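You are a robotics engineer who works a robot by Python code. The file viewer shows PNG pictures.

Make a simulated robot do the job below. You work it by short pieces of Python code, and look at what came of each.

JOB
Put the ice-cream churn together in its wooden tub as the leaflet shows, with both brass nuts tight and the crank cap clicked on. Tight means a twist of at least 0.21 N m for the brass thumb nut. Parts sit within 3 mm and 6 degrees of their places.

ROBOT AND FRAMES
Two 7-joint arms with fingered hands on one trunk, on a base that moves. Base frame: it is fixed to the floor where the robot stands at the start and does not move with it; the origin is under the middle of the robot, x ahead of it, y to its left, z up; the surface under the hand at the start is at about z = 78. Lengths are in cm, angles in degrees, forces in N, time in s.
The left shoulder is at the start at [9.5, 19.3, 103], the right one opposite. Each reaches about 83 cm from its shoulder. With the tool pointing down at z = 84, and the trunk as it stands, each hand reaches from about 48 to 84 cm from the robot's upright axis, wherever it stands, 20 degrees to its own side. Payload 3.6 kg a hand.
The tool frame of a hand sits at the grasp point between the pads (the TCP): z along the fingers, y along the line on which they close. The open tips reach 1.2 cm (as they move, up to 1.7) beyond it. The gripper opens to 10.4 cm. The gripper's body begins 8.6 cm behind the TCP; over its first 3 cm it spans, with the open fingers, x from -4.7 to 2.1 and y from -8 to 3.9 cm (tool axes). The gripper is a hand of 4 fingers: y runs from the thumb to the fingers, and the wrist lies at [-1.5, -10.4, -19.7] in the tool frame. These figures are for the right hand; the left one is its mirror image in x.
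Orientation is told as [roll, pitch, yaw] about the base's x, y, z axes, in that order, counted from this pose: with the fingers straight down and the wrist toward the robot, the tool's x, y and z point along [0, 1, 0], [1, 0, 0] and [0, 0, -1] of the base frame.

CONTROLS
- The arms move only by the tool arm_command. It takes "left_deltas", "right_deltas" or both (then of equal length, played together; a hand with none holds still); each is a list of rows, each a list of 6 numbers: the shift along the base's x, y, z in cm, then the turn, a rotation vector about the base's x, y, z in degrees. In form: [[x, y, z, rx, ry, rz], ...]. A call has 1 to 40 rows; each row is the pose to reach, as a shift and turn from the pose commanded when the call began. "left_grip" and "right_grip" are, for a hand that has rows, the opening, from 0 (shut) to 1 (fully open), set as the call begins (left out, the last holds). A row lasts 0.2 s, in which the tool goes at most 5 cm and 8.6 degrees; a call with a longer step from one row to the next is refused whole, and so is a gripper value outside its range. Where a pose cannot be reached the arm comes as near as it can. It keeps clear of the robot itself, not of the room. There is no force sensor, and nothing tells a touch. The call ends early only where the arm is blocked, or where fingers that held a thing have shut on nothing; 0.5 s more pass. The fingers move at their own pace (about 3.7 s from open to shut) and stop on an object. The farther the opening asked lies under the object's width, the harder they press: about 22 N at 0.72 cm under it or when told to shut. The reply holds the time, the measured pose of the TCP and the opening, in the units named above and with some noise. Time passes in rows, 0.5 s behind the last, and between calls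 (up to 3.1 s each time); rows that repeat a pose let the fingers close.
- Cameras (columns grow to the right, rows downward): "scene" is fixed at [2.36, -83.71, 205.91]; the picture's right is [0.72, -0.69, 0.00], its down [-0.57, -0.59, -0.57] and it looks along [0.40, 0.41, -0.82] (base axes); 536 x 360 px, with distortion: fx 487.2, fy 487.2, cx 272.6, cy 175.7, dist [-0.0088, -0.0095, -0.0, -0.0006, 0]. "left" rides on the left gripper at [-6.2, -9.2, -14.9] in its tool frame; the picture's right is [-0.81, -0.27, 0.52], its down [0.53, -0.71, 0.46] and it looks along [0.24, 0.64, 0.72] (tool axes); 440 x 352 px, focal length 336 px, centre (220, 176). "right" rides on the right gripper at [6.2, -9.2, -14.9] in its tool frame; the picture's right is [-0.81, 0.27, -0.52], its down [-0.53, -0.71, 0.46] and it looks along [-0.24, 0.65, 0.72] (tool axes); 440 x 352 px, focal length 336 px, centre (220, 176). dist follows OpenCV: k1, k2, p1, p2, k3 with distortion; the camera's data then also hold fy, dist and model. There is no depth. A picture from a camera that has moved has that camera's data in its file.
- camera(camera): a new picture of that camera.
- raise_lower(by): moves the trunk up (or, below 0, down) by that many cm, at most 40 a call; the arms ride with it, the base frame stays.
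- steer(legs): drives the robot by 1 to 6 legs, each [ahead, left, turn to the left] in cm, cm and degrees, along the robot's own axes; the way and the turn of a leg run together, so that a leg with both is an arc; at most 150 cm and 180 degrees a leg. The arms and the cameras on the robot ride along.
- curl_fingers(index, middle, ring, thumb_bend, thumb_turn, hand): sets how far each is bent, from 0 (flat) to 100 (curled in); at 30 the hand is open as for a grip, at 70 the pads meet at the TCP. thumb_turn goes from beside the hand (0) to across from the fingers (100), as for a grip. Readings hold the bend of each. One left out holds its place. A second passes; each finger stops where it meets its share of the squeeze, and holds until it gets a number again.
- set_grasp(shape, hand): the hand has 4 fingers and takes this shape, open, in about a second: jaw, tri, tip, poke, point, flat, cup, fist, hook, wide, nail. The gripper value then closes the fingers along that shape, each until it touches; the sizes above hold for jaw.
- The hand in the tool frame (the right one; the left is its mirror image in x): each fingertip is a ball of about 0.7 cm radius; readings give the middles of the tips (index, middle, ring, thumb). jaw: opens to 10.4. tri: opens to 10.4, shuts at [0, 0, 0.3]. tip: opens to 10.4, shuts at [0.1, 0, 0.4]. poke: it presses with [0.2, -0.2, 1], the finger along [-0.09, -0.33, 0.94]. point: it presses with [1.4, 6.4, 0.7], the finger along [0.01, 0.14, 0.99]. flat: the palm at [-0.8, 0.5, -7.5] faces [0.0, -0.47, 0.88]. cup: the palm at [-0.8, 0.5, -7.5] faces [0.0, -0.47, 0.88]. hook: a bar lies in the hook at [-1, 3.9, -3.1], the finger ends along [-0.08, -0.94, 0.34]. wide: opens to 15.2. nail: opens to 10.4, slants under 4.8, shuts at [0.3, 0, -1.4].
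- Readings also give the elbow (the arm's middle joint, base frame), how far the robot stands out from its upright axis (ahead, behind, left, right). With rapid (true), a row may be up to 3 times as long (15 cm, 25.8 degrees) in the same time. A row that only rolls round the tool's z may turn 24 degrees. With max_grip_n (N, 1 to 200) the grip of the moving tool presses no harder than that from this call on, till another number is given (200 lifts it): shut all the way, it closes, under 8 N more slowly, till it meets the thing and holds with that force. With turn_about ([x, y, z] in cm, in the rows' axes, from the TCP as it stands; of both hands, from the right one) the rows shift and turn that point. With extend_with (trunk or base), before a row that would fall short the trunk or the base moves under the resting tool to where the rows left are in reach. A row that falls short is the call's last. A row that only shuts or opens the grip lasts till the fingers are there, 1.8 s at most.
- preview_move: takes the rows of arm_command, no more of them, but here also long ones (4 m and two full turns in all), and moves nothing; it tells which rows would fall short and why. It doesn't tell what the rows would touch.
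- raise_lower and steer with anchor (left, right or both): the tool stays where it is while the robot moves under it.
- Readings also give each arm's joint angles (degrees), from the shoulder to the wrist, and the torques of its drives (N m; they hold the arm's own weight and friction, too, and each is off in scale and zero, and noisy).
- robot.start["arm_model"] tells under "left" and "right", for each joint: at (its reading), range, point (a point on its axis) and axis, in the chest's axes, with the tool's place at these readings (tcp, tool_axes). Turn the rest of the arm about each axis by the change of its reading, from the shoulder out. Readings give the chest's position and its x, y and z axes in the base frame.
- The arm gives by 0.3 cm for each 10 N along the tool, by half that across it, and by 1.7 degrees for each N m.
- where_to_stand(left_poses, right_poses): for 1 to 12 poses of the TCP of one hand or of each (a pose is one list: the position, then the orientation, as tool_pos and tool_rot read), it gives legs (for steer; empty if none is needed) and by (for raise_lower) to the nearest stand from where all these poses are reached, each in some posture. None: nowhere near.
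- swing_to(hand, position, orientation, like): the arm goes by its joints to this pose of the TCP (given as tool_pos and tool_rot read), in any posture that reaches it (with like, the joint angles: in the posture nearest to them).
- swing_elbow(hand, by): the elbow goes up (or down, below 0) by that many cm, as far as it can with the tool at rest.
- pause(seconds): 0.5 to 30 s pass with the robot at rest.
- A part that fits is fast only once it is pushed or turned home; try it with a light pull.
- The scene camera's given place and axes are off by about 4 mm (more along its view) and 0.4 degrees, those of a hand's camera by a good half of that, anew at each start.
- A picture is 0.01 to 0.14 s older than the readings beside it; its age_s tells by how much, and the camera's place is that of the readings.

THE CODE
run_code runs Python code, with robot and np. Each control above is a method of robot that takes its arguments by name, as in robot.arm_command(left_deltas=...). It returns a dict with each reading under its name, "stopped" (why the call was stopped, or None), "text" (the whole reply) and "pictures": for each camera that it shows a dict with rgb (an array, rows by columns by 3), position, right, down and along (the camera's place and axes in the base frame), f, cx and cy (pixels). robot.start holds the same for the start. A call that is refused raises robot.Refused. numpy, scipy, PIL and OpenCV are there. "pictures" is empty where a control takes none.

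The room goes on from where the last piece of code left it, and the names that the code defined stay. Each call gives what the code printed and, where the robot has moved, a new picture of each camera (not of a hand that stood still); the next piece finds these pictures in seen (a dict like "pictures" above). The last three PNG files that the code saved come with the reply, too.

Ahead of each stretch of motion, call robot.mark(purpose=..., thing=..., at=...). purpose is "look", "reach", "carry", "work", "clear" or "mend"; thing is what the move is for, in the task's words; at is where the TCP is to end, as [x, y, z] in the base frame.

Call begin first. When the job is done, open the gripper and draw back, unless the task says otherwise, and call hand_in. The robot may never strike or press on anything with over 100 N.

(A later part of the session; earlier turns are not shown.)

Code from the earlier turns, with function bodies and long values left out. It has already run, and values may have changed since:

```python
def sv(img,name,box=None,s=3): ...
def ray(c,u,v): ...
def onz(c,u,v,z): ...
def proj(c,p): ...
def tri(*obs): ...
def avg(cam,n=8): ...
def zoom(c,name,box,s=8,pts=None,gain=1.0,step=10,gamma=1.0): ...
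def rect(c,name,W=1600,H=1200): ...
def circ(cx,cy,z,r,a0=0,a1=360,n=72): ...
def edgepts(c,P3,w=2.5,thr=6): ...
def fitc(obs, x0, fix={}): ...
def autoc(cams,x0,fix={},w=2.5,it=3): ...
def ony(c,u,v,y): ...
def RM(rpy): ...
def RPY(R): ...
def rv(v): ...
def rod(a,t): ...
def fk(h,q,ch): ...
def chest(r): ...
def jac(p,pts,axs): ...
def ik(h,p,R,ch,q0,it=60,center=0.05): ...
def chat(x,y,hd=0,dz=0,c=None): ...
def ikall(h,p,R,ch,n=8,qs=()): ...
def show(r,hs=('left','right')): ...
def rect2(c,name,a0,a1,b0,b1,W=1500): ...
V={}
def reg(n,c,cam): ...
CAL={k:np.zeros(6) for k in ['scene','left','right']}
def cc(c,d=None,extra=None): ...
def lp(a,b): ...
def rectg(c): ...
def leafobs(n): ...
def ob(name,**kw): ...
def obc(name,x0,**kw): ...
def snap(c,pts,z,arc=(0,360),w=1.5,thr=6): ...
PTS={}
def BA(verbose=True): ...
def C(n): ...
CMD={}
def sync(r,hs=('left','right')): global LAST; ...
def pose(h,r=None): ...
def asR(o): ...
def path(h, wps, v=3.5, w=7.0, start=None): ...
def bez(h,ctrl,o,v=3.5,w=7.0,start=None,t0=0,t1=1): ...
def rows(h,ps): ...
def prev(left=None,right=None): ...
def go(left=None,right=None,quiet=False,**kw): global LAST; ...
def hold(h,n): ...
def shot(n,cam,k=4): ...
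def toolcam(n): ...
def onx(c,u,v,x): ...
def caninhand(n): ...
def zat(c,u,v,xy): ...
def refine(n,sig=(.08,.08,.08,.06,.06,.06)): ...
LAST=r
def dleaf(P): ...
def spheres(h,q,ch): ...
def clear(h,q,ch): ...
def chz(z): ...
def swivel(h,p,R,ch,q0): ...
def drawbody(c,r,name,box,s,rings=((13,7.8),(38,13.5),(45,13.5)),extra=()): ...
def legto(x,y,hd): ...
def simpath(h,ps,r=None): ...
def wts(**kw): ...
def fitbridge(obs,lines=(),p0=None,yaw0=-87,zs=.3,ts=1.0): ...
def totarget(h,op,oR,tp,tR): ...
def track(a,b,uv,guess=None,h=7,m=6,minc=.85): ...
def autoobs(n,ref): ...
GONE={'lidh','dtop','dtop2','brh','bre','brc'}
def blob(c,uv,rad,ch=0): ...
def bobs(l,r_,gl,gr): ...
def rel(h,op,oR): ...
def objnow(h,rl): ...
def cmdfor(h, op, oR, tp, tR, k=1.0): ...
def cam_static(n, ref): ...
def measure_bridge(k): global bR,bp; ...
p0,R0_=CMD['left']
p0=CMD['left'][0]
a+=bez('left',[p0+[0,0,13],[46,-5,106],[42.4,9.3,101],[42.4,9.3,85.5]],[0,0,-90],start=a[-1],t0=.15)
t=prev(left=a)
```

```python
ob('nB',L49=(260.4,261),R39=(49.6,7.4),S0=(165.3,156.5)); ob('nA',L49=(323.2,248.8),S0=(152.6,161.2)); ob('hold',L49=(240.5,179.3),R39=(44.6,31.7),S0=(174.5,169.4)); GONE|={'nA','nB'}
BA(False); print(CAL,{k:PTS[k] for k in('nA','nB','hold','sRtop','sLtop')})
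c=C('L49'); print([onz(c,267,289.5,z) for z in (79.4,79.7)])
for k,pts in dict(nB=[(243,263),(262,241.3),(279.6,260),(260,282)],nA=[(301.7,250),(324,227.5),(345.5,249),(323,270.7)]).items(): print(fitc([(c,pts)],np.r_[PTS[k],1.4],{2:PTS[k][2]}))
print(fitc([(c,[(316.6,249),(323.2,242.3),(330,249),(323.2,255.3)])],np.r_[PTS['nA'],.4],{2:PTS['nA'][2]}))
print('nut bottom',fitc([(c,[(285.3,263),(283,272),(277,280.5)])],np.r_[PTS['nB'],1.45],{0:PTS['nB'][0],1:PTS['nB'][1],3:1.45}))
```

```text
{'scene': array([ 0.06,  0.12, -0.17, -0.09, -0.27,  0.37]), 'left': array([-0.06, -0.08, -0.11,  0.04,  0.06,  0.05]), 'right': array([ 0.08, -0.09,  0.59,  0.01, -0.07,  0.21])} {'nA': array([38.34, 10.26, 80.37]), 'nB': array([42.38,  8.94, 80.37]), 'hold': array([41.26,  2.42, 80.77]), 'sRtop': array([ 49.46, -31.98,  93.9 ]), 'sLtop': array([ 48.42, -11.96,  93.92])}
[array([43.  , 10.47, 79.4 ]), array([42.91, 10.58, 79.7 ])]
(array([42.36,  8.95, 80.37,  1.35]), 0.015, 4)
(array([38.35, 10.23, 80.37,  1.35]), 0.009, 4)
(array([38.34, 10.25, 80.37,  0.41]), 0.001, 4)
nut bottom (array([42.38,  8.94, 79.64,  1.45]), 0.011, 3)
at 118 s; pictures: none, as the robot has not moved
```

```python
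NB=PTS['nB'].copy()
r=go(left=bez('left',[np.r_[NB[:2]+[.1,0],82]],[0,0,-65],v=1.2),left_grip=0.42)
e=pose('left')[0]-CMD['left'][0]
r=go(left=path('left',[(np.r_[NB[:2],80.22]-e*[.7,.7,.6],None,.7)]))
shot('L50','left'); zoom(L50,'a.png',(170,160,340,330),6)
```

```text
t 119.0 stopped None base [-1.69, -21.42, 0.1] chest [4.29, -21.72, 113.32] [0.8551, -0.0021, -0.5185]
  left [42.31, 9.09, 82.16] [-0.4, 0.2, -65.0] open 4.37 q [77.3, 80.7, -60.3, 105.1, 109.8, -53.2, -53.8] 
     tq [6.86, 6.62, 10.04, 1.57, 0.43, 0.26, 0.04] elbow [12.55, 27.76, 108.25] 
     tips [[-0.91, 2.88, 0.38], [0.82, 2.89, 0.41], [2.55, -0.72, -5.59], [-0.06, -3.0, 0.26]] [53.0, 53.0, 95.0, 53.0, 100.0]
  err left [-0.17  0.15  0.16] [0.01 0.45 0.  ] open 4.37
t 120.0 stopped None base [-1.69, -21.42, 0.1] chest [4.3, -21.72, 113.32] [0.855, -0.0021, -0.5186]
  left [42.35, 8.92, 80.17] [-0.3, 0.2, -65.3] open 4.38 q [75.4, 79.3, -61.1, 103.8, 109.2, -51.2, -55.4] 
     tq [7.02, 6.32, 9.83, 1.28, 0.4, 0.21, -0.02] elbow [13.22, 27.75, 107.31] 
     tips [[-0.91, 2.88, 0.38], [0.82, 2.89, 0.41], [2.55, -0.72, -5.59], [-0.06, -3.0, 0.26]] [53.0, 53.0, 95.0, 53.0, 100.0]
  err left [-0.14  0.09  0.05] [ 0.06  0.36 -0.3 ] open 4.38
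at 120 s; pictures: scene, left, a.png
```

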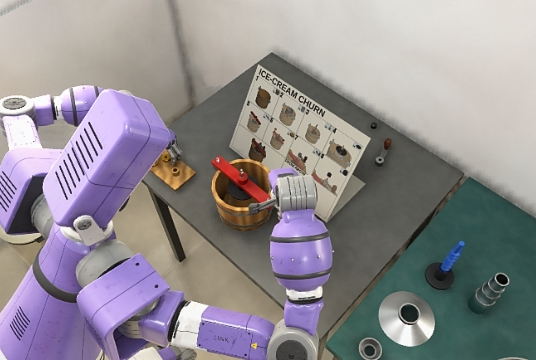

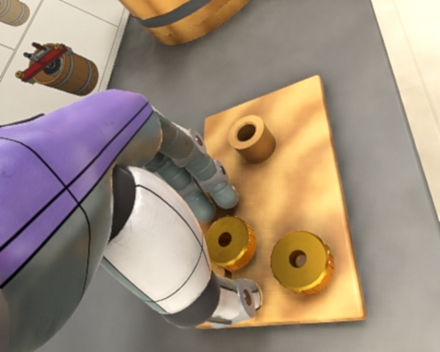

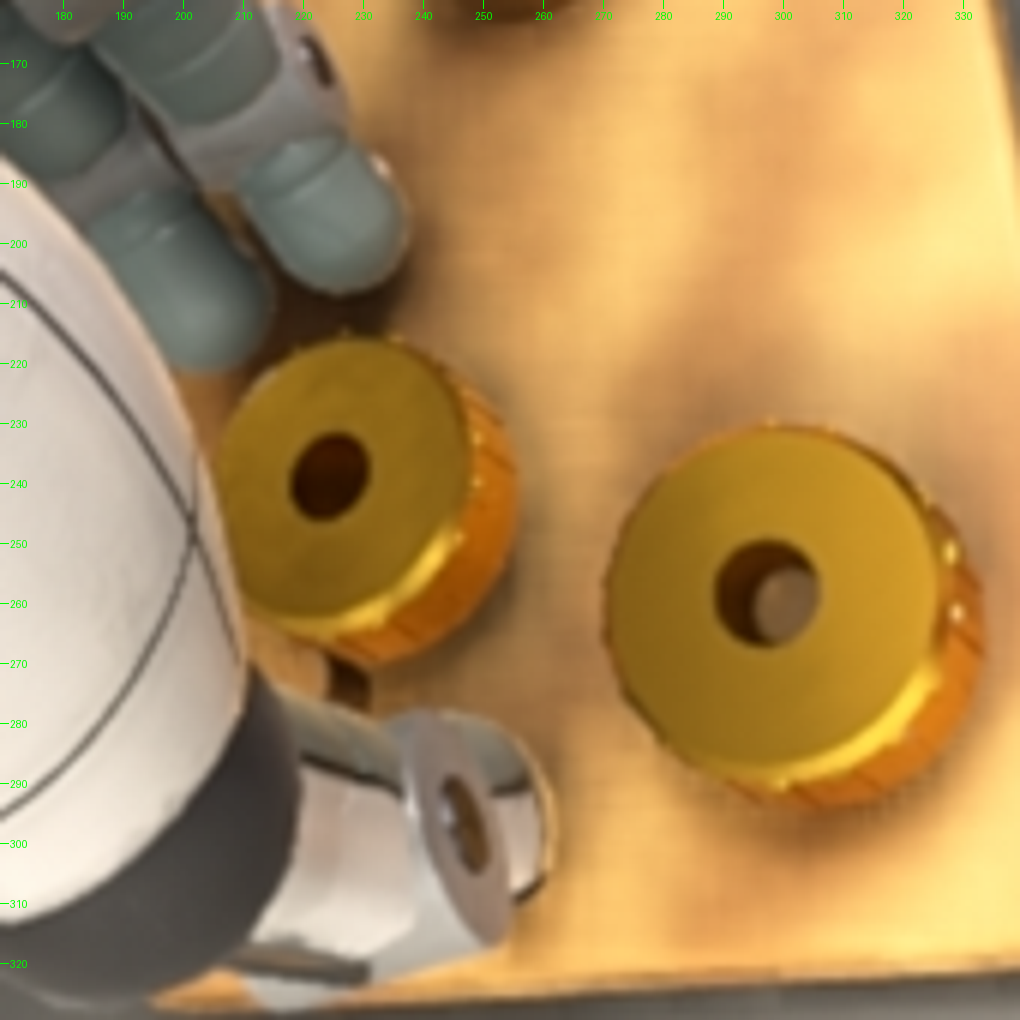

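```python
ob('nB',L50=(224.4,238.8)); ob('nA',L50=(297.4,258.2)); ob('hold',L50=blob(L50,(247,132),12)); BA(False); print({k:PTS[k] for k in('nA','nB','hold')})
c=C('L50'); print('nut bottom',fitc([(c,[(255.7,241),(252,255),(243,265.5),(233,270)])],np.r_[PTS['nB'],1.45],{0:PTS['nB'][0],1:PTS['nB'][1],3:1.47}))
r=go(left=hold('left',4),left_grip=0.0,max_grip_n=12); shot('L51','left')
robot.mark(purpose='carry',thing='brass nut',at=[48.4,-12,94.5])
r=go(left=path('left',[(CMD['left'][0]+[0,0,2.4],None,.8)])); shot('L52','left'); shot('R52','right')
zoom(L51,'a.png',(170,170,300,310),6);zoom(L52,'b.png',(170,170,300,310),6)
```

```text
{'nA': array([38.32, 10.26, 80.28]), 'nB': array([42.36,  8.96, 80.33]), 'hold': array([41.24,  2.44, 80.74])}
nut bottom (array([42.36,  8.96, 79.47,  1.47]), 0.01, 4)
t 122.5 stopped None base [-1.69, -21.42, 0.1] chest [4.29, -21.72, 113.32] [0.855, -0.0021, -0.5186]
  left [42.34, 8.9, 80.19] [-0.3, 0.2, -65.3] open 1.99 q [75.5, 79.4, -61.1, 103.8, 109.2, -51.2, -55.4] 
     tq [7.39, 6.52, 9.98, 1.16, 0.35, 0.28, -0.01] elbow [13.22, 27.75, 107.31] 
     tips [[-0.95, 1.58, 0.41], [0.93, 1.52, 0.32], [2.53, -0.53, -6.47], [0.09, -1.98, 0.29]] [63.0, 64.0, 100.0, 61.0, 100.0]
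  err left [-0.15  0.07  0.07] [ 0.06  0.36 -0.3 ] open 1.99
t 123.6 stopped None base [-1.69, -21.42, 0.1] chest [4.3, -21.72, 113.32] [0.855, -0.0021, -0.5186]
  left [42.25, 8.84, 82.39] [-0.3, 0.2, -65.3] open 2.02 q [76.9, 80.7, -59.5, 105.7, 109.5, -53.5, -53.2] 
     tq [7.82, 6.67, 10.75, 1.69, 0.51, 0.18, 0.1] elbow [12.1, 27.84, 108.39] 
     tips [[-0.95, 1.58, 0.41], [0.81, 1.46, 0.29], [2.51, -0.38, -6.59], [0.09, -1.98, 0.29]] [63.0, 64.0, 100.0, 60.0, 100.0]
  err left [-0.24  0.01 -0.13] [ 0.06  0.36 -0.3 ] open 2.02
at 124 s; pictures: scene, left, a.png, b.png
```

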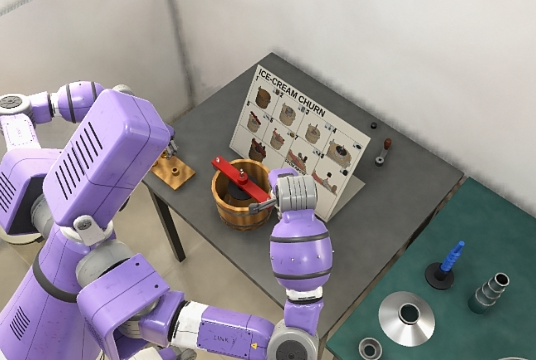

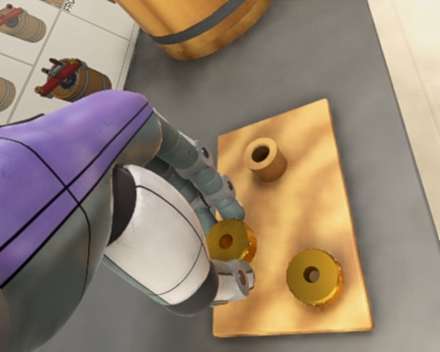

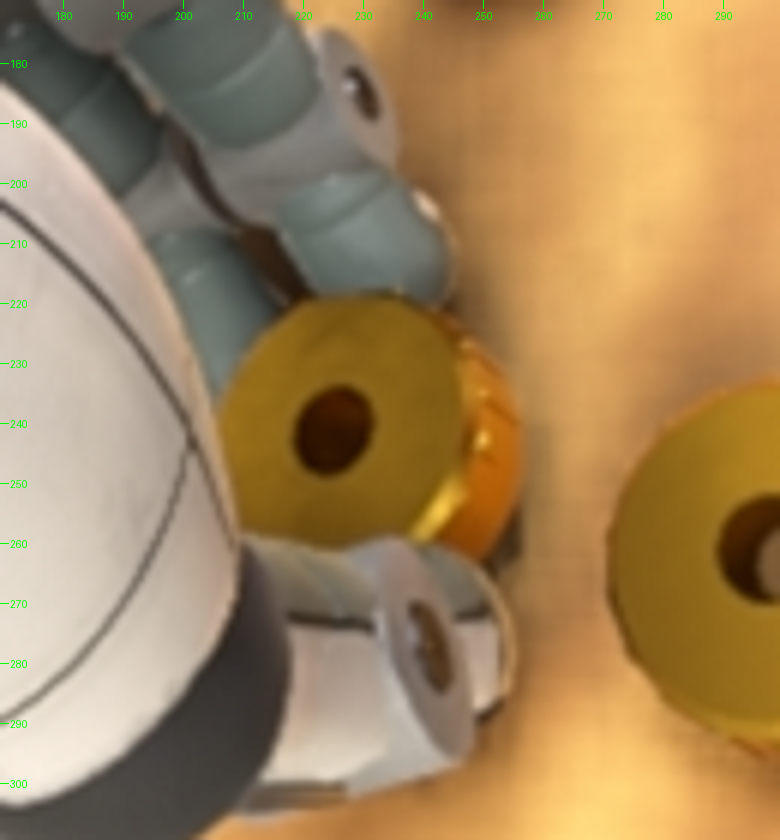

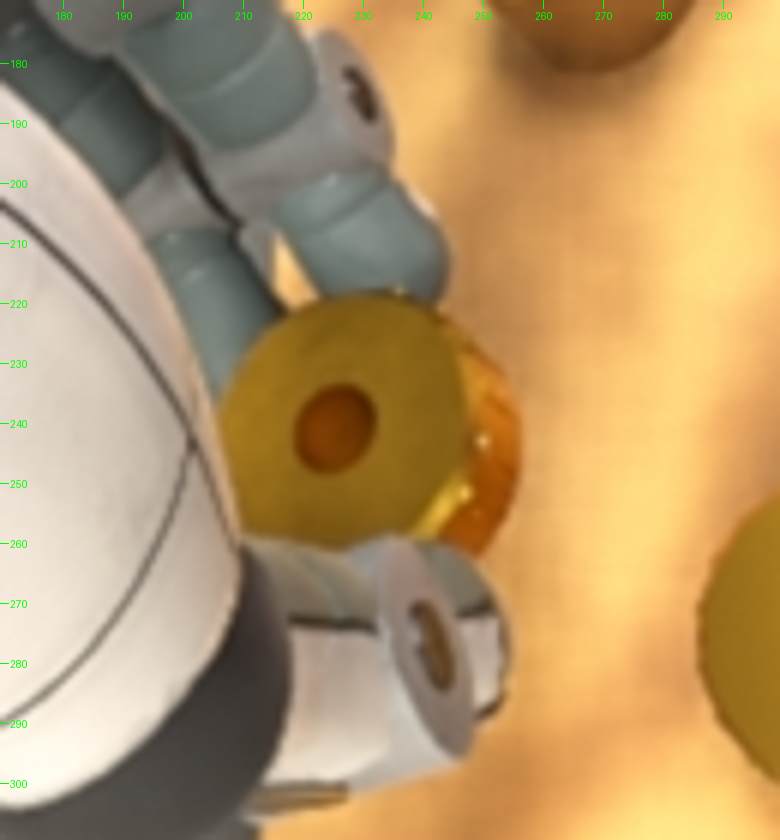

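```python
sR,sL=PTS['sRtop'].copy(),PTS['sLtop'].copy()
nh=onz(toolcam('L52'),225.3,241,-.14); print(nh)
def turn(h,c,R0,a0,a1,off,dz=0,step=8):
    n=int(np.ceil(abs(a1-a0)/step)); out=[]
    for k in range(1,n+1):
        R=rv([0,0,a0+(a1-a0)*k/n])@R0; out.append((np.array(c)+[0,0,dz*k/n]-R@off,R))
    return out
Rs=RM([0,0,10]); tp=np.r_[sL[:2],96.3]-Rs@nh; p0=CMD['left'][0]
a=bez('left',[p0+[1,0,16],[47,-5,101],tp+[0,0,4],tp],Rs,v=3,t0=.1,t1=.95)
b=turn('left',np.r_[sL[:2],94.8],Rs,0,-150,nh,step=15)
s=simpath('left',a+b); print(s[:,[0,1,2,4,5,6,7]]); t=prev(left=a+b); print(t)
if t.startswith('every'):
    r=go(left=a); shot('L53','left'); shot('R53','right')
    zoom(L53,'a.png',(180,180,320,320),7);zoom(R53,'b.png',(95,5,175,85),13)
```

```text
[ 0.03 -0.15 -0.14]
[[ 42.59   8.78  83.95  37.52  12.48  27.97 108.48]
 [ 42.84   8.45  86.64  35.32  12.26  28.09 109.18]
 [ 43.15   7.8   89.02  31.41  11.8   28.25 109.94]
 [ 43.53   6.81  91.26  27.66  11.8   28.27 110.32]
 [ 43.98   5.48  93.31  24.17  12.42  28.15 110.32]
 [ 44.49   3.83  95.09  21.06  13.75  27.82 109.98]
 [ 45.04   1.92  96.58  18.49  15.8   27.18 109.44]
 [ 45.62  -0.2   97.75  16.63  18.47  26.1  108.87]
 [ 46.22  -2.45  98.6   15.61  21.52  24.51 108.42]
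 [ 46.83  -4.8   99.12  15.56  24.66  22.42 108.18]
 [ 47.43  -7.21  99.26  16.52  27.61  19.9  108.12]
 [ 48.01  -9.59  98.88  11.64  30.13  17.15 108.08]
 [ 48.48 -11.58  97.51   7.71  31.85  14.71 107.66]
 [ 48.56 -11.96  96.16   8.56  31.84  14.51 106.88]
 [ 48.56 -12.    94.66  19.29  29.94  16.58 105.29]
 [ 48.54 -12.04  94.66  20.42  28.51  18.24 105.29]
 [ 48.52 -12.07  94.66  23.53  27.57  19.27 105.45]
 [ 48.49 -12.09  94.66  28.33  27.29  19.58 105.57]
 [ 48.45 -12.1   94.66  34.39  27.73  19.14 105.54]
 [ 48.41 -12.11  94.66  38.7   28.75  18.04 105.45]
 [ 48.37 -12.1   94.66  31.83  30.14  16.4  105.5 ]
 [ 48.34 -12.09  94.66  23.62  31.66  14.39 105.81]
 [ 48.31 -12.07  94.66  15.09  33.14  12.15 106.39]
 [ 48.28 -12.03  94.66   7.03  34.43   9.84 107.23]]
every row is in reach
left fingertips at the last pose, as now bent (base frame): [[46.4, -12.4, 94.3], [47.6, -13.6, 94.4], [50.1, -13.7, 101.3], [49.7, -10.8, 94.4]]
t 126.9 stopped None base [-1.69, -21.42, 0.1] chest [4.35, -21.73, 113.27] [0.8544, -0.0021, -0.5196]
  left [48.45, -12.03, 96.38] [0.2, 0.1, 10.0] open 2.06 q [111.2, 39.1, -71.0, 123.6, 52.2, -104.1, 83.6] 
     tq [11.67, 0.49, 10.0, 0.64, -0.36, 0.12, -0.01] elbow [31.65, 14.85, 108.8] 
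     tips [[-0.95, 1.58, 0.41], [0.81, 1.46, 0.29], [2.51, -0.38, -6.59], [0.07, -2.05, 0.22]] [63.0, 64.0, 100.0, 62.0, 100.0]
  err left [-0.11 -0.07  0.22] [ 0.18  0.13 -0.  ] open 2.06
at 127 s; pictures: scene, left, a.png, b.png
```

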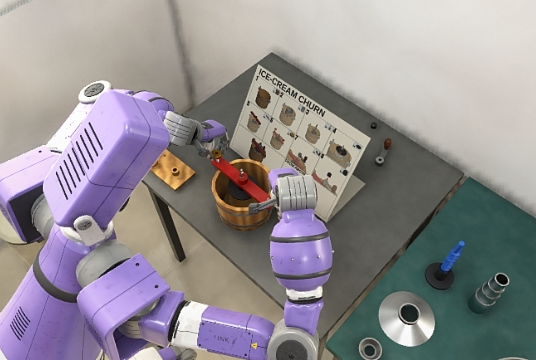

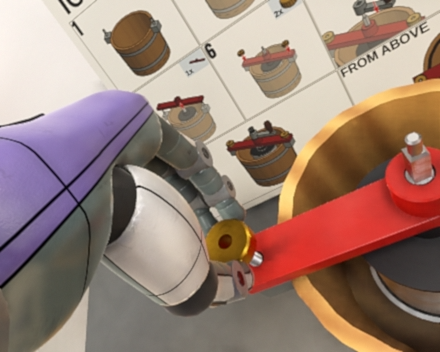

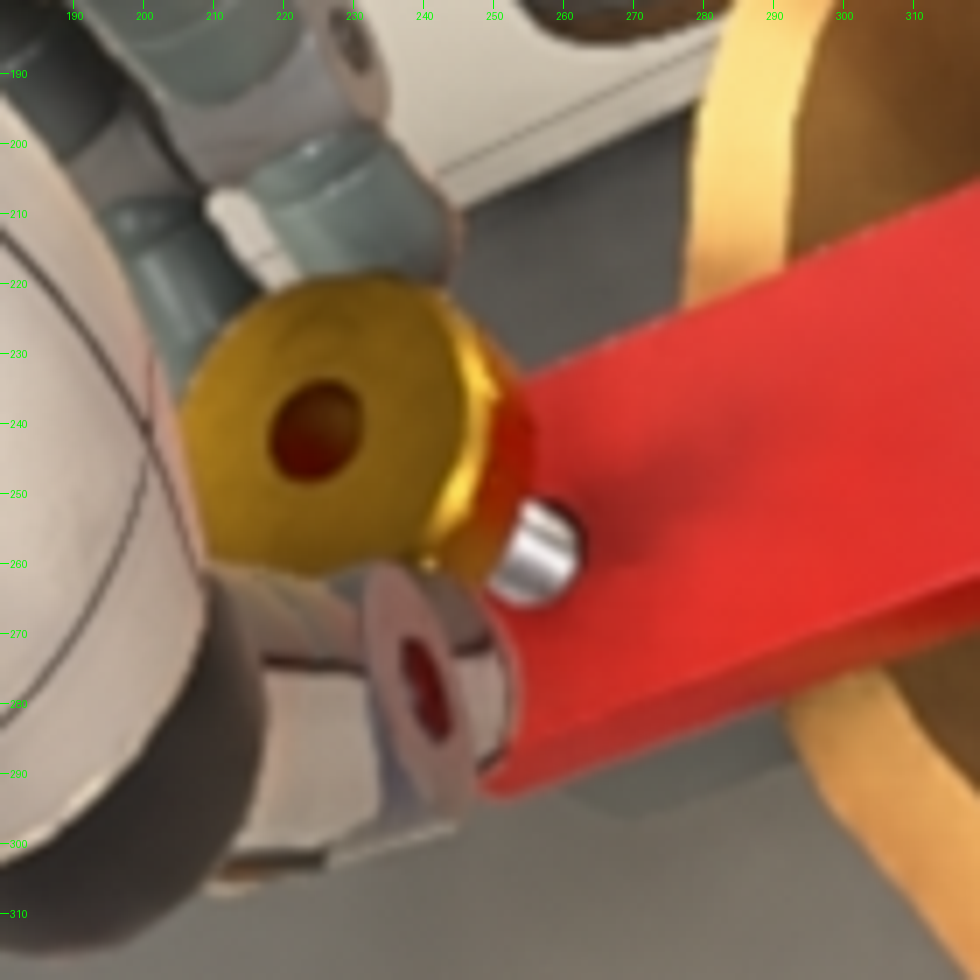

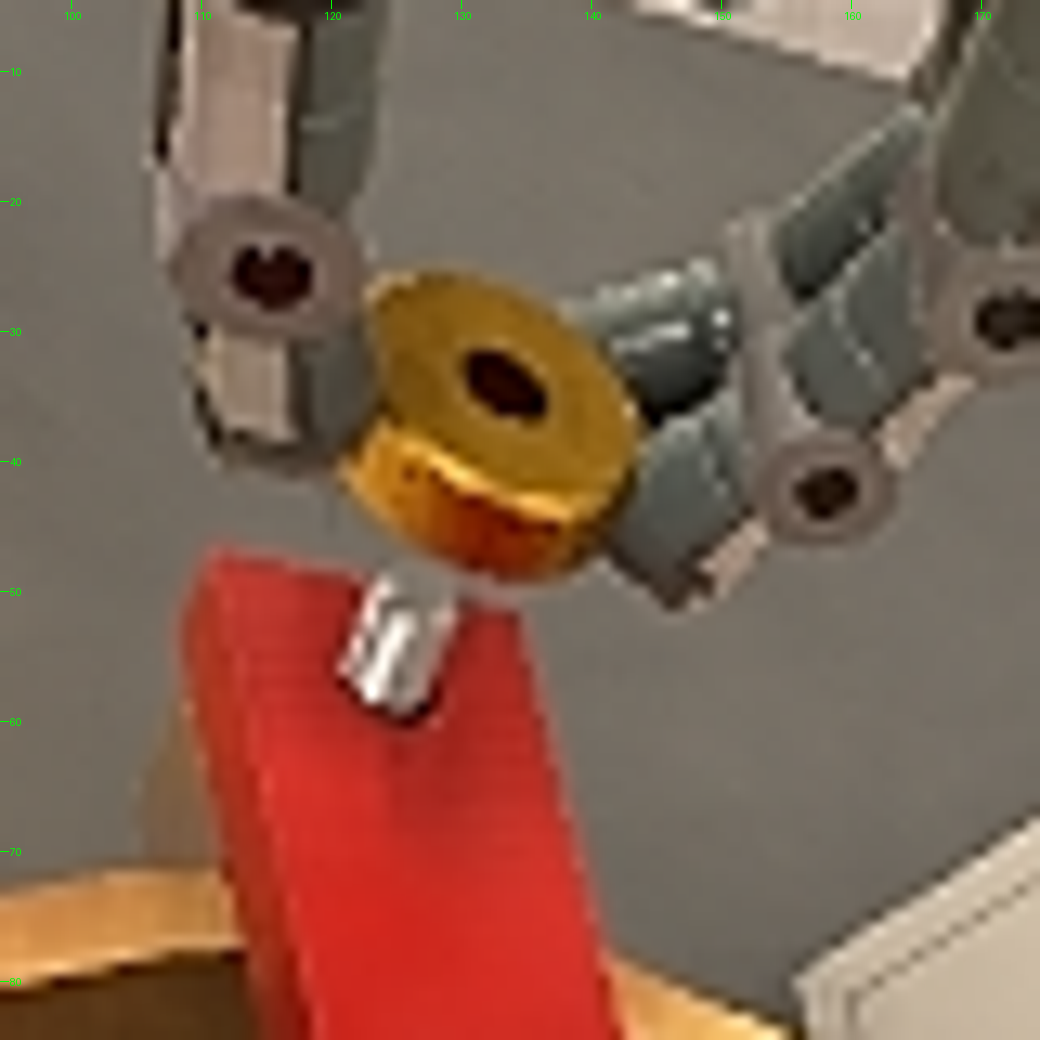

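```python
import inspect
print(CMD)
show(LAST)
print(list(V.keys()))
```

```text
{'left': (array([ 48.56, -11.96,  96.16]), array([[-0.17,  0.98,  0.  ],
       [ 0.98,  0.17, -0.  ],
       [ 0.  ,  0.  , -1.  ]])), 'right': (array([ 44.05, -41.75, 109.19]), array([[-0.82,  0.58,  0.  ],
       [ 0.58,  0.82, -0.  ],
       [-0.  ,  0.  , -1.  ]]))}
t 126.9 stopped None base [-1.69, -21.42, 0.1] chest [4.35, -21.73, 113.27] [0.8544, -0.0021, -0.5196]
  left [48.45, -12.03, 96.38] [0.2, 0.1, 10.0] open 2.06 q [111.2, 39.1, -71.0, 123.6, 52.2, -104.1, 83.6] 
     tq [11.67, 0.49, 10.0, 0.64, -0.36, 0.12, -0.01] elbow [31.65, 14.85, 108.8] 
     tips [[-0.95, 1.58, 0.41], [0.81, 1.46, 0.29], [2.51, -0.38, -6.59], [0.07, -2.05, 0.22]] [63.0, 64.0, 100.0, 62.0, 100.0]
  right [44.05, -41.73, 109.2] [-0.1, 0.0, 54.6] open 5.27 q [111.0, 61.2, -43.7, 112.0, 101.9, -89.3, -2.2] 
     tq [11.02, 0.75, 6.33, -0.29, 0.09, 0.76, 0.07] elbow [22.75, -67.65, 111.24] 
     tips [[0.8, 3.3, 0.46], [-0.88, 3.34, 0.42], [-2.47, -0.71, -5.61], [-0.01, -3.34, 0.33]] [50.0, 50.0, 95.0, 50.0, 100.0]
['S0', 'S1', 'S2', 'S3', 'R0', 'R1', 'R2', 'R3', 'L0', 'L1', 'L3', 'R4', 'R5', 'R6', 'L6', 'R7', 'R8', 'R9', 'L9', 'R10', 'R11', 'R12', 'L12', 'S12', 'L13', 'L14', 'L15', 'L16', 'R16', 'L17', 'R17', 'L18', 'R18', 'L19', 'R19', 'L20', 'R20', 'L21', 'R21', 'L22', 'R22', 'L23', 'R23', 'R24', 'R25', 'R26', 'L26', 'R27', 'L27', 'R28', 'L28', 'R29', 'L29', 'R30', 'L30', 'S30', 'R31', 'L31', 'S32', 'L33', 'R33', 'L34', 'L35', 'L36', 'L37', 'L38', 'L39', 'R39', 'L40', 'R40', 'L41', 'R41', 'L42', 'R42', 'L43', 'R43', 'L44', 'R44', 'L45', 'R45', 'L46', 'R46', 'L47', 'R47', 'L48', 'R48', 'L49', 'R49', 'L50', 'L51', 'L52', 'R52', 'L53', 'R53']
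at 127 s; pictures: none, as the robot has not moved
```

```python
cam_static('R53','R39')
P=tri((C('L53'),224.5,241),(C('R53'),133.3,34.2)); print(P)
print(proj(C('R53'),sL), proj(C('L53'),sL))
zoom(V['L53'],'a.png',(170,190,300,300),7)
zoom(V['R53'],'b.png',(90,0,190,90),9)
sv(V['L53'],'c.png') if 'sv' in globals() else None
```

```text
R53 image shift [-0.19 -0.63]
(array([ 48.38, -12.02,  96.48]), [0.03, 0.03])
[126.58  49.4 ] [245.38 253.8 ]
Traceback (most recent call last):
  File "code79", line 7, in <module>
    sv(V['L53'],'c.png') if 'sv' in globals() else None
    ~~^^^^^^^^^^^^^^^^^^
  File "code1", line 9, in sv
    im=Image.fromarray(np.asarray(img).astype(np.uint8))
                       ~~~~~~~~~~~~~~~~~~~~~~^^^^^^^^^^
TypeError: int() argument must be a string, a bytes-like object or a real number, not 'dict'
at 127 s; pictures: a.png, b.png
```

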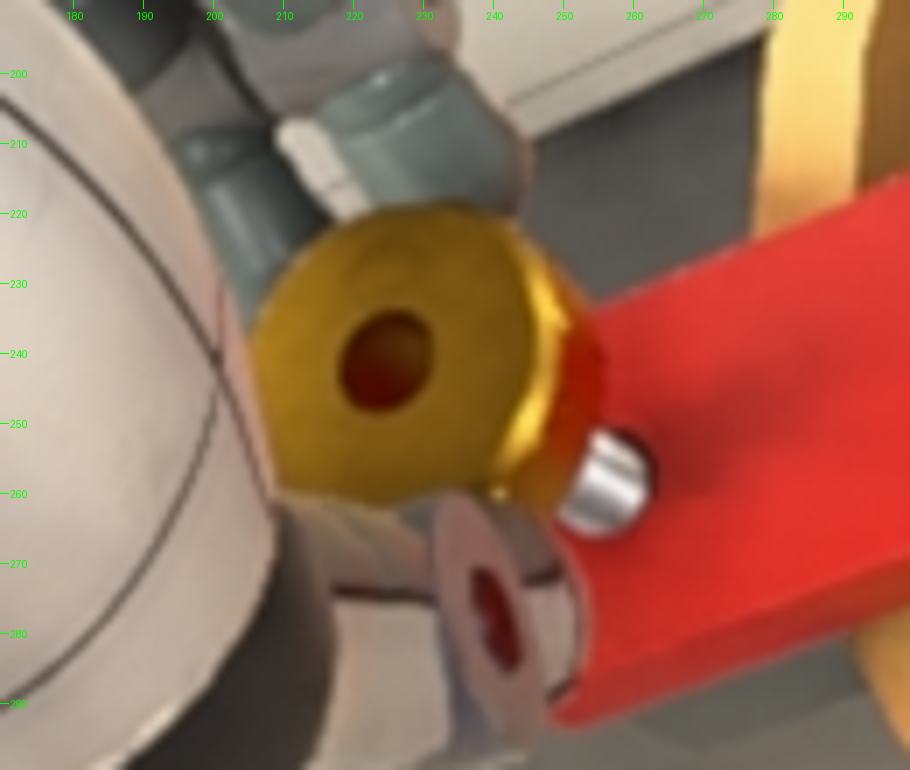

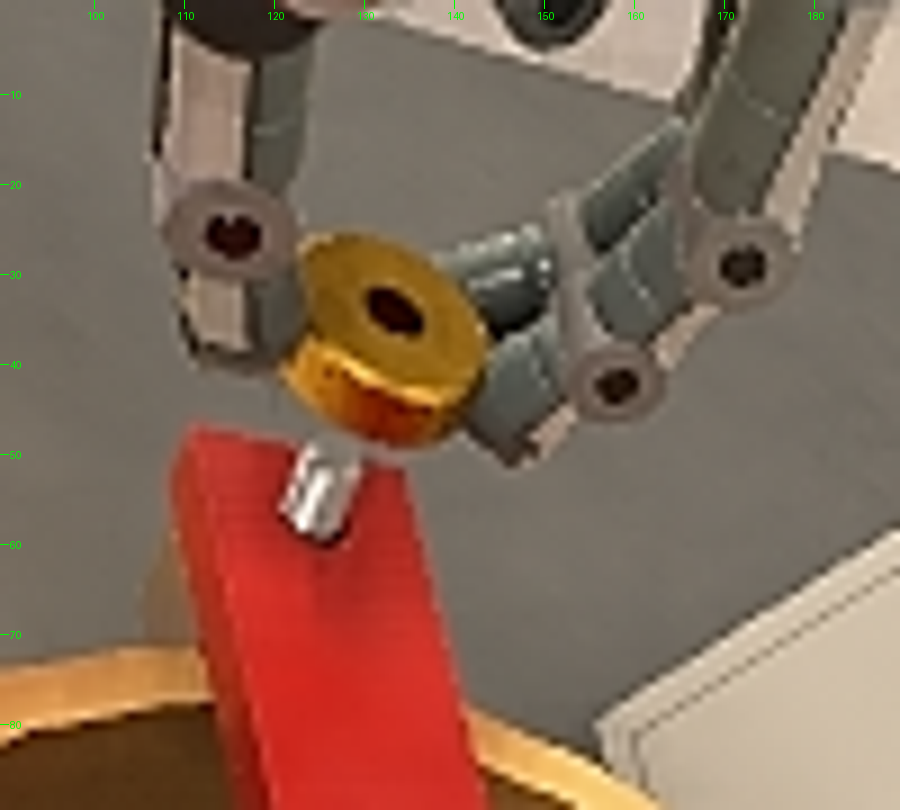

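```python
print(tri((C('L53'),255.5,258.5),(C('R53'),124.3,56.8)))
robot.mark(purpose="carry",thing="brass nut",at=[48.48,-11.97,94.8])
p0,R0=CMD['left']
tgt=p0+np.array([0.02,0.05,-1.45])
r=go(left=path('left',[(tgt,None,0.4)]))
shot('L54','left');shot('R54','right');cam_static('R54','R39')
zoom(V['L54'],'a.png',(170,190,300,300),7)
zoom(V['R54'],'b.png',(90,0,190,90),9)
```

```text
(array([ 48.47, -12.04,  92.69]), [0.02, 0.02])
t 128.2 stopped None base [-1.69, -21.43, 0.1] chest [4.36, -21.75, 113.27] [0.8544, -0.0021, -0.5196]
  left [48.41, -11.97, 94.89] [0.2, 0.2, 9.9] open 2.0 q [109.4, 39.5, -71.9, 124.0, 50.1, -102.9, 83.9] 
     tq [11.46, 0.81, 9.11, 0.63, -0.38, -0.01, 0.02] elbow [31.49, 15.18, 107.81] 
     tips [[-0.95, 1.58, 0.41], [0.9, 1.44, 0.48], [2.51, -0.38, -6.59], [-0.01, -1.89, 0.25]] [63.0, 64.0, 100.0, 60.0, 100.0]
  err left [-0.17 -0.06  0.18] [ 0.16  0.23 -0.1 ] open 2.0
R54 image shift [-0.16 -0.8 ]
at 128 s; pictures: scene, left, a.png, b.png
```

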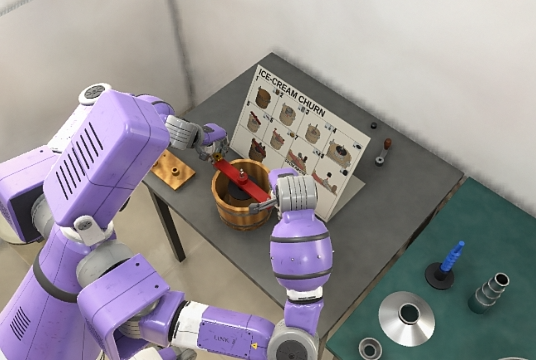

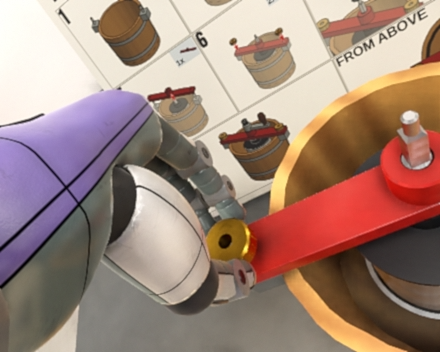

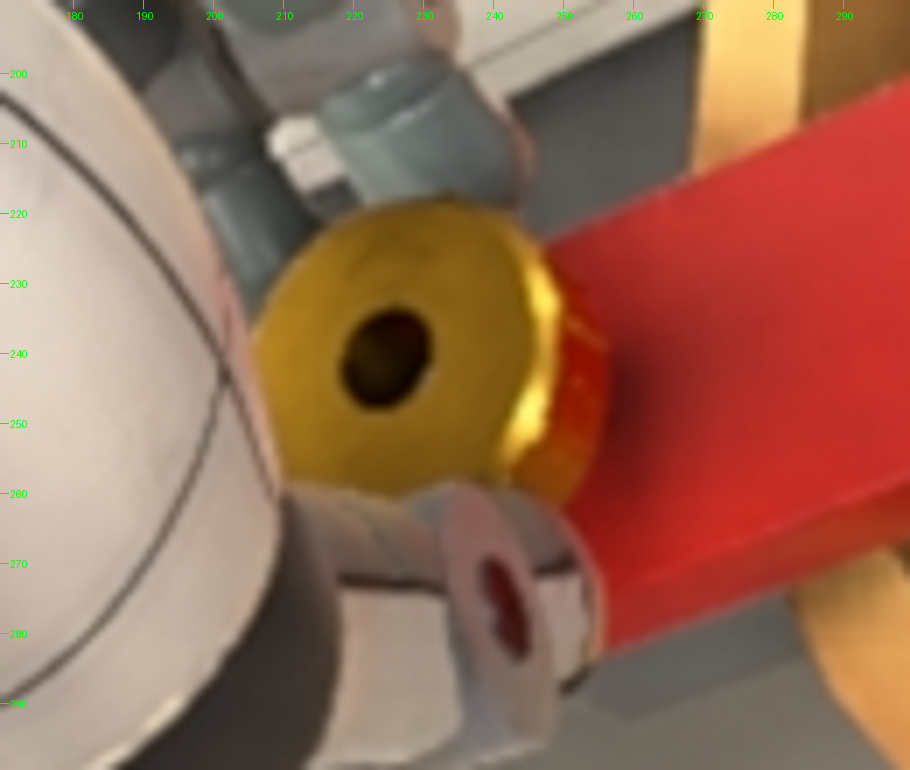

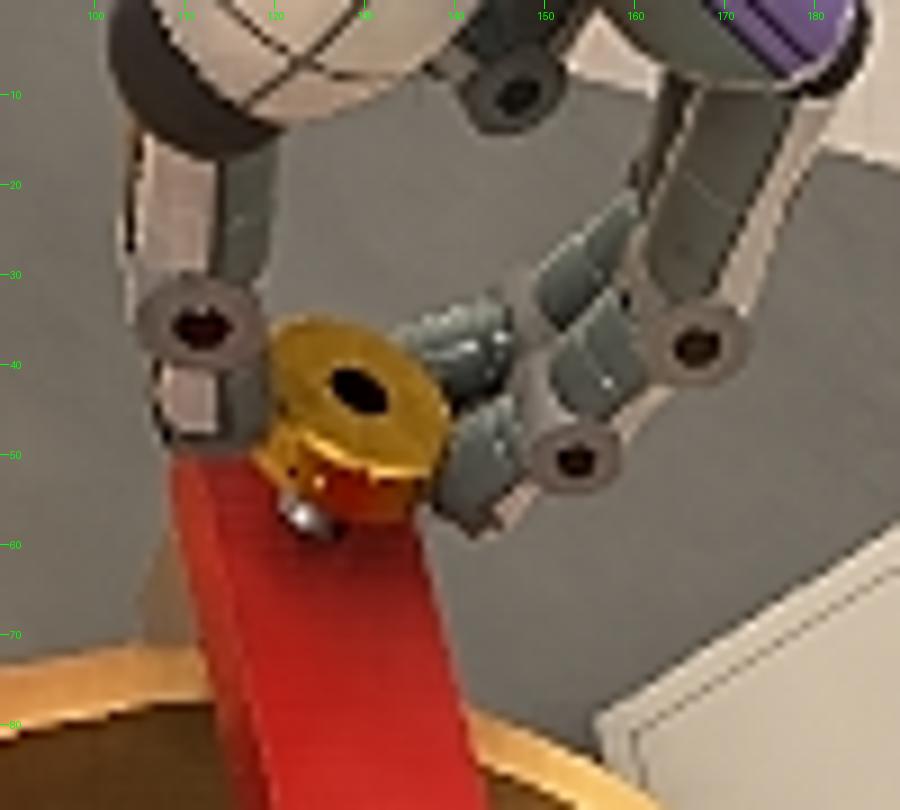

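```python
def hole(n,uvL,uvR):
    a=blob(V['L%d'%n],uvL,10); b=blob(V['R%d'%n],uvR,5)
    print('px',a,b)
    return a,b
print(hole(53,(224.5,241),(133.3,34.2)))
print(hole(54,(224.7,240.7),(129.3,43)))
```

```text
px [224.79 241.09] [133.29  34.15]
(array([224.79, 241.09]), array([133.29,  34.15]))
px [224.82 240.8 ] [129.46  43.01]
(array([224.82, 240.8 ]), array([129.46,  43.01]))
at 128 s; pictures: none, as the robot has not moved
```

```python
def hole(n,uvL,uvR):
    a=blob(V['L%d'%n],uvL,10); b=blob(V['R%d'%n],uvR,5)
    P=tri((C('L%d'%n),*a),(C('R%d'%n),*b))
    print('px',a,b,P)
    return P[0]
hole(53,(224.5,241),(133.3,34.2))
hole(54,(224.7,240.7),(129.3,43))
```

```text
px [224.79 241.09] [133.29  34.15] (array([ 48.36, -12.05,  96.51]), [0.03, 0.03])
px [224.82 240.8 ] [129.46  43.01] (array([ 48.4 , -11.96,  94.95]), [0.05, 0.05])
at 128 s; pictures: none, as the robot has not moved
```

```python
p0,R0=CMD['left']
tgt=p0+np.array([0.03,-0.03,-0.5])
r=go(left=path('left',[(tgt,None,0.2)]))
shot('L55','left');shot('R55','right');cam_static('R55','R39')
hole(55,(224.7,240.7),(128.3,46))
zoom(V['L55'],'a.png',(170,190,300,300),7)
zoom(V['R55'],'b.png',(90,0,190,90),9)
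```

```text
t 128.9 stopped None base [-1.69, -21.42, 0.1] chest [4.35, -21.75, 113.27] [0.8545, -0.002, -0.5195]
  left [48.45, -11.94, 94.5] [0.2, 0.1, 9.9] open 1.99 q [108.9, 39.5, -72.2, 124.0, 49.4, -102.5, 84.0] 
     tq [10.78, 0.25, 8.4, 0.67, -0.27, -0.04, 0.01] elbow [31.23, 15.08, 107.55] 
     tips [[-0.95, 1.58, 0.41], [0.9, 1.44, 0.48], [2.51, -0.38, -6.59], [-0.01, -1.89, 0.25]] [63.0, 64.0, 100.0, 61.0, 100.0]
  err left [-0.16  0.    0.29] [ 0.18  0.13 -0.1 ] open 1.99
R55 image shift [-0.12 -0.75]
px [225.02 240.99] [128.69  45.89] (array([ 48.46, -11.99,  94.54]), [0.02, 0.02])
at 129 s; pictures: scene, left, a.png, b.png
```

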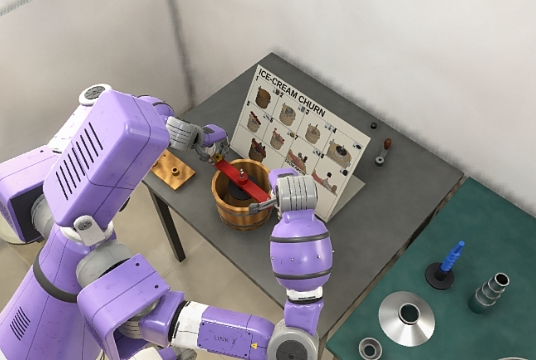

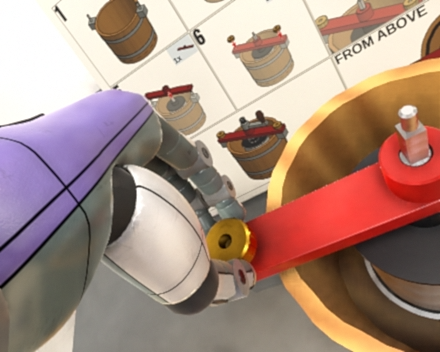

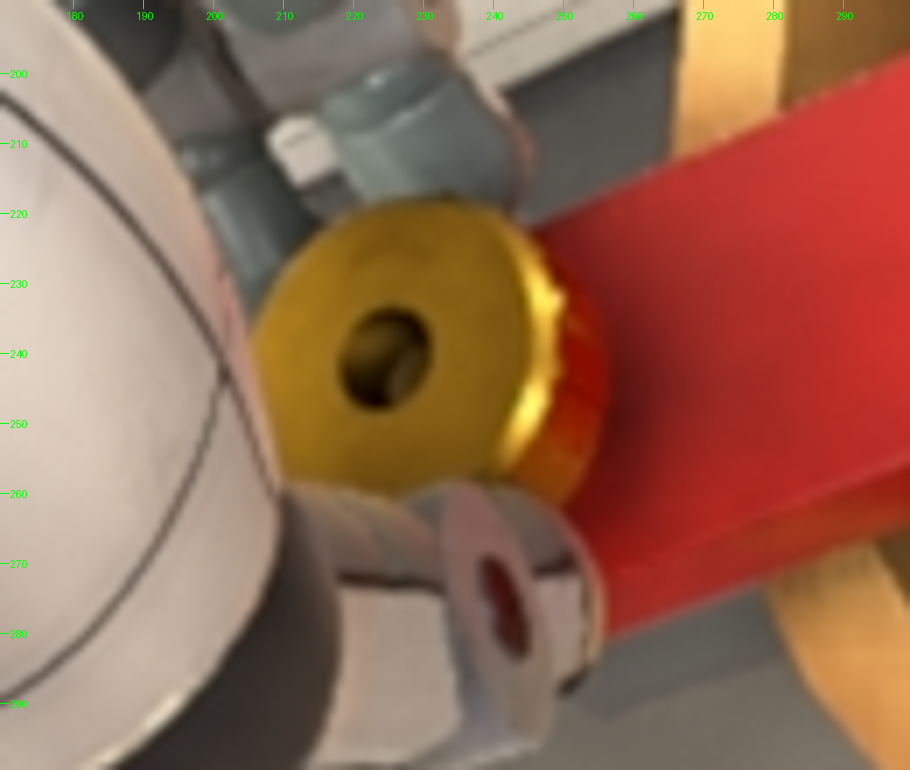

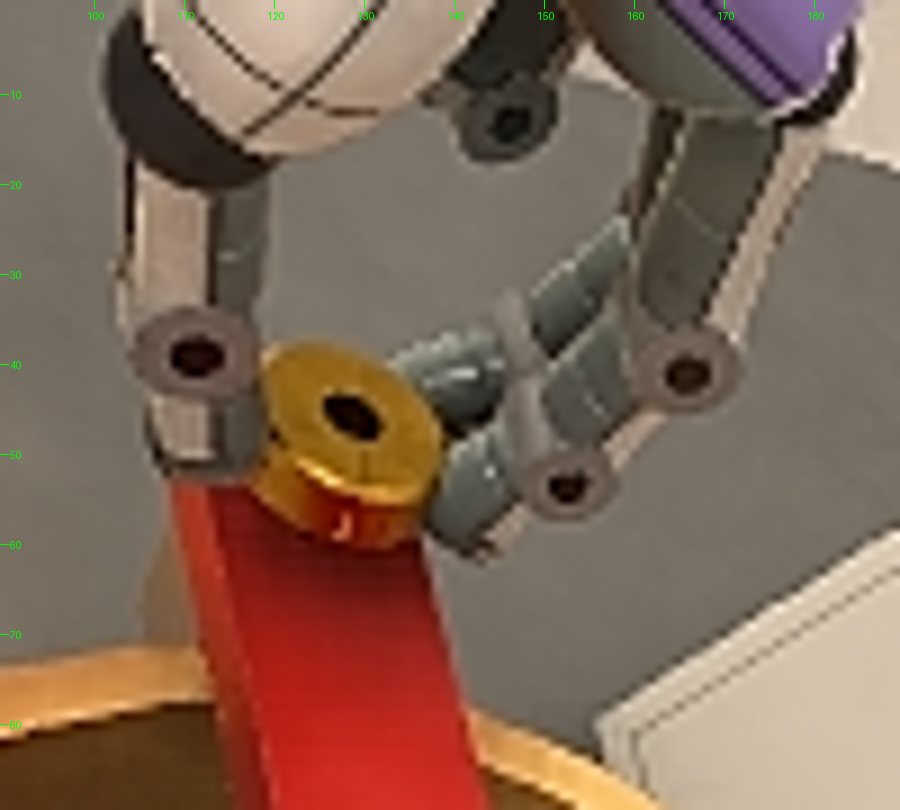

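```python
p0,R0=CMD['left']
tgt=p0+np.array([0.0,0.0,-0.3])
r=go(left=path('left',[(tgt,None,0.15)]))
shot('L56','left');shot('R56','right');cam_static('R56','R39')
hole(56,(224.7,240.7),(128.3,47))
zoom(V['L56'],'a.png',(170,190,300,300),7)
zoom(V['R56'],'b.png',(90,0,190,90),9)
```

```text
t 129.5 stopped None base [-1.69, -21.42, 0.1] chest [4.33, -21.76, 113.27] [0.8546, -0.002, -0.5193]
  left [48.42, -11.96, 94.36] [0.1, -0.2, 10.0] open 2.05 q [108.7, 39.6, -72.3, 124.1, 49.0, -102.4, 84.1] 
     tq [9.25, 1.15, 6.57, 0.62, 0.09, -0.25, -0.09] elbow [31.27, 14.99, 107.47] 
     tips [[-0.95, 1.58, 0.41], [0.9, 1.48, 0.31], [2.51, -0.38, -6.59], [0.1, -1.9, 0.22]] [63.0, 64.0, 100.0, 60.0, 100.0]
  err left [-0.19 -0.02  0.45] [ 0.13 -0.18  0.  ] open 2.05
R56 image shift [-0.06 -0.68]
px [224.1  240.17] [128.68  45.91] (array([ 48.48, -11.96,  94.52]), [0.01, 0.01])
at 129 s; pictures: scene, a.png, b.png
```

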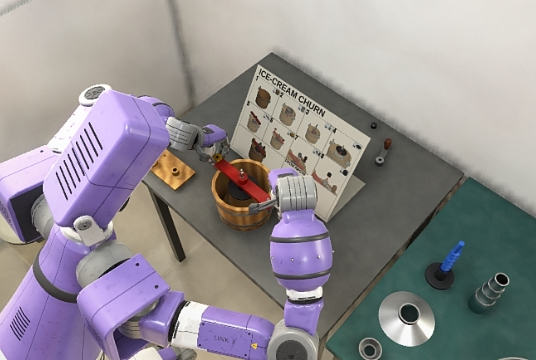

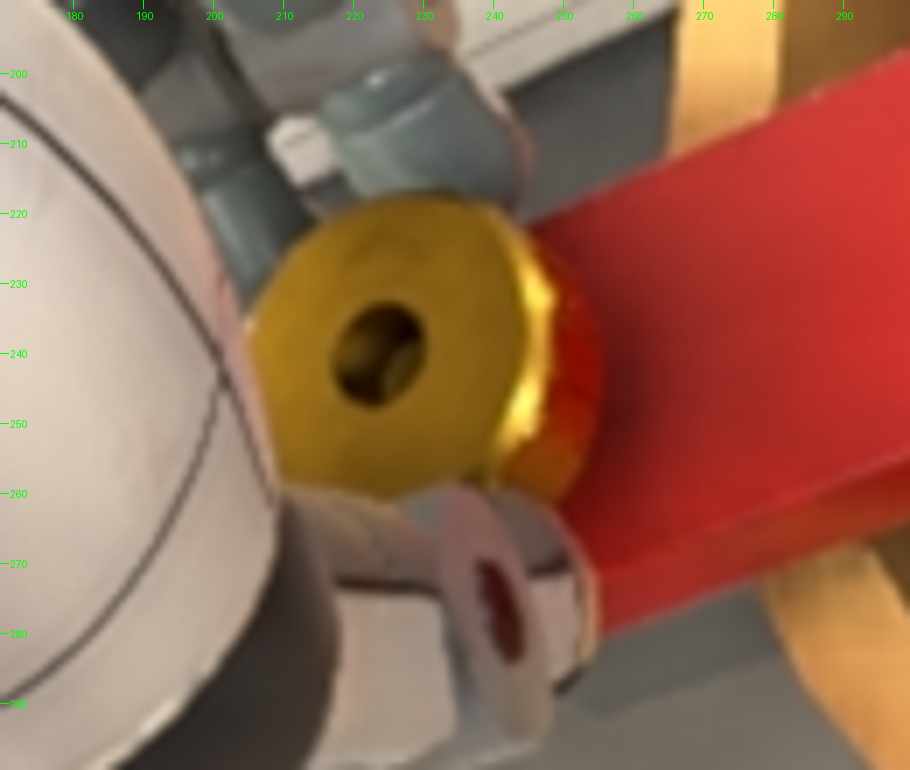

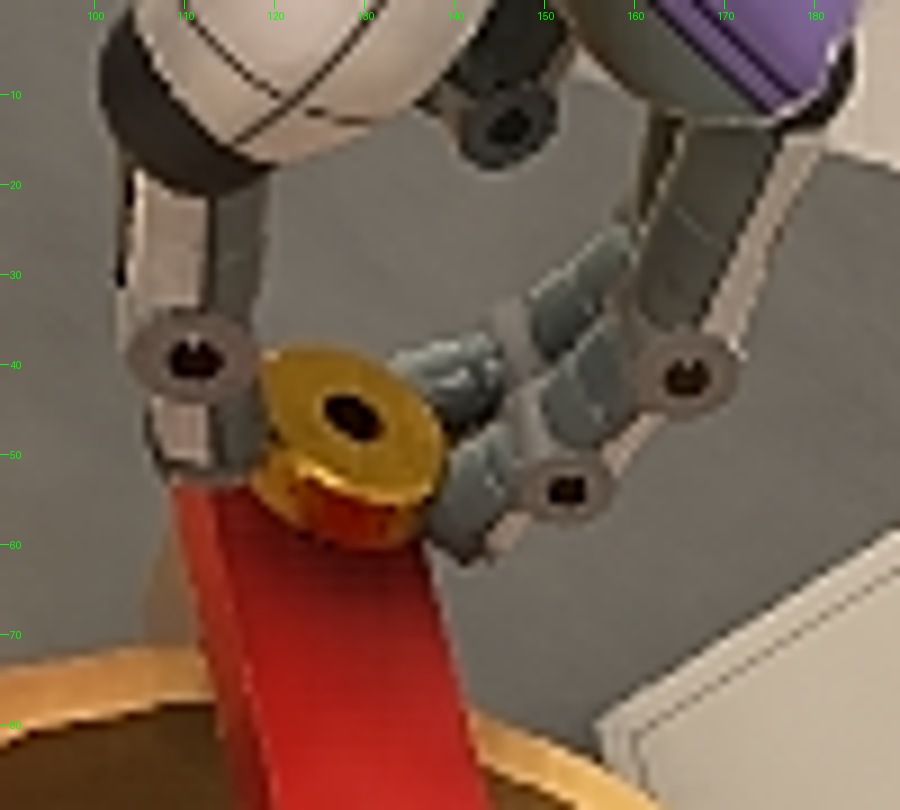

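```python
def stroke(h,c,y0,y1,z1,step=8.0,off=(0,0),blend=4):
    p0,_=CMD[h]
    n=int(np.ceil(abs(y1-y0)/step)); out=[]
    R=RM([0,0,y0]); d0=p0[:2]-(np.array(c[:2])-(R@np.array([off[0],off[1],0]))[:2])
    for i in range(1,n+1):
        t=i/n; R=RM([0,0,y0+(y1-y0)*t])
        xy=np.array(c[:2])-(R@np.array([off[0],off[1],0]))[:2]+d0*max(0,1-i/blend)
        out.append((np.array([xy[0],xy[1],p0[2]+(z1-p0[2])*t]),R))
    return out
cL=np.array([48.46,-11.96])
ps=stroke('left',cL,10,-135,93.95)
print(prev(left=ps))
robot.mark(purpose="work",thing="brass nut",at=[48.46,-11.96,94.2])
r=go(left=ps)
shot('L57','left');shot('R57','right');cam_static('R57','R39')
zoom(V['L57'],'a.png',(170,190,300,300),7)
zoom(V['R57'],'b.png',(90,0,190,90),9)
```

```text
every row is in reach
left fingertips at the last pose, as now bent (base frame): [[46.6, -12.5, 93.6], [48.0, -13.7, 93.7], [50.4, -13.5, 100.6], [49.7, -10.6, 93.8]]
t 133.6 stopped None base [-1.69, -21.42, 0.1] chest [4.26, -21.86, 113.32] [0.8545, -0.0019, -0.5194]
  left [48.31, -11.94, 94.24] [0.1, -0.1, -134.9] open 1.97 q [110.1, 30.9, -67.7, 76.2, 114.6, -102.4, -84.1] 
     tq [12.74, 1.43, 5.74, 0.62, -0.05, -0.5, 0.08] elbow [33.87, 10.98, 107.86] 
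     tips [[-0.77, 1.54, 0.4], [0.82, 1.46, 0.31], [2.51, -0.38, -6.59], [0.11, -1.96, 0.24]] [63.0, 64.0, 100.0, 62.0, 100.0]
  err left [-0.15  0.02  0.29] [-0.14 -0.    0.1 ] open 1.97
R57 image shift [ 0.   -0.99]
at 134 s; pictures: scene, left, a.png, b.png
```

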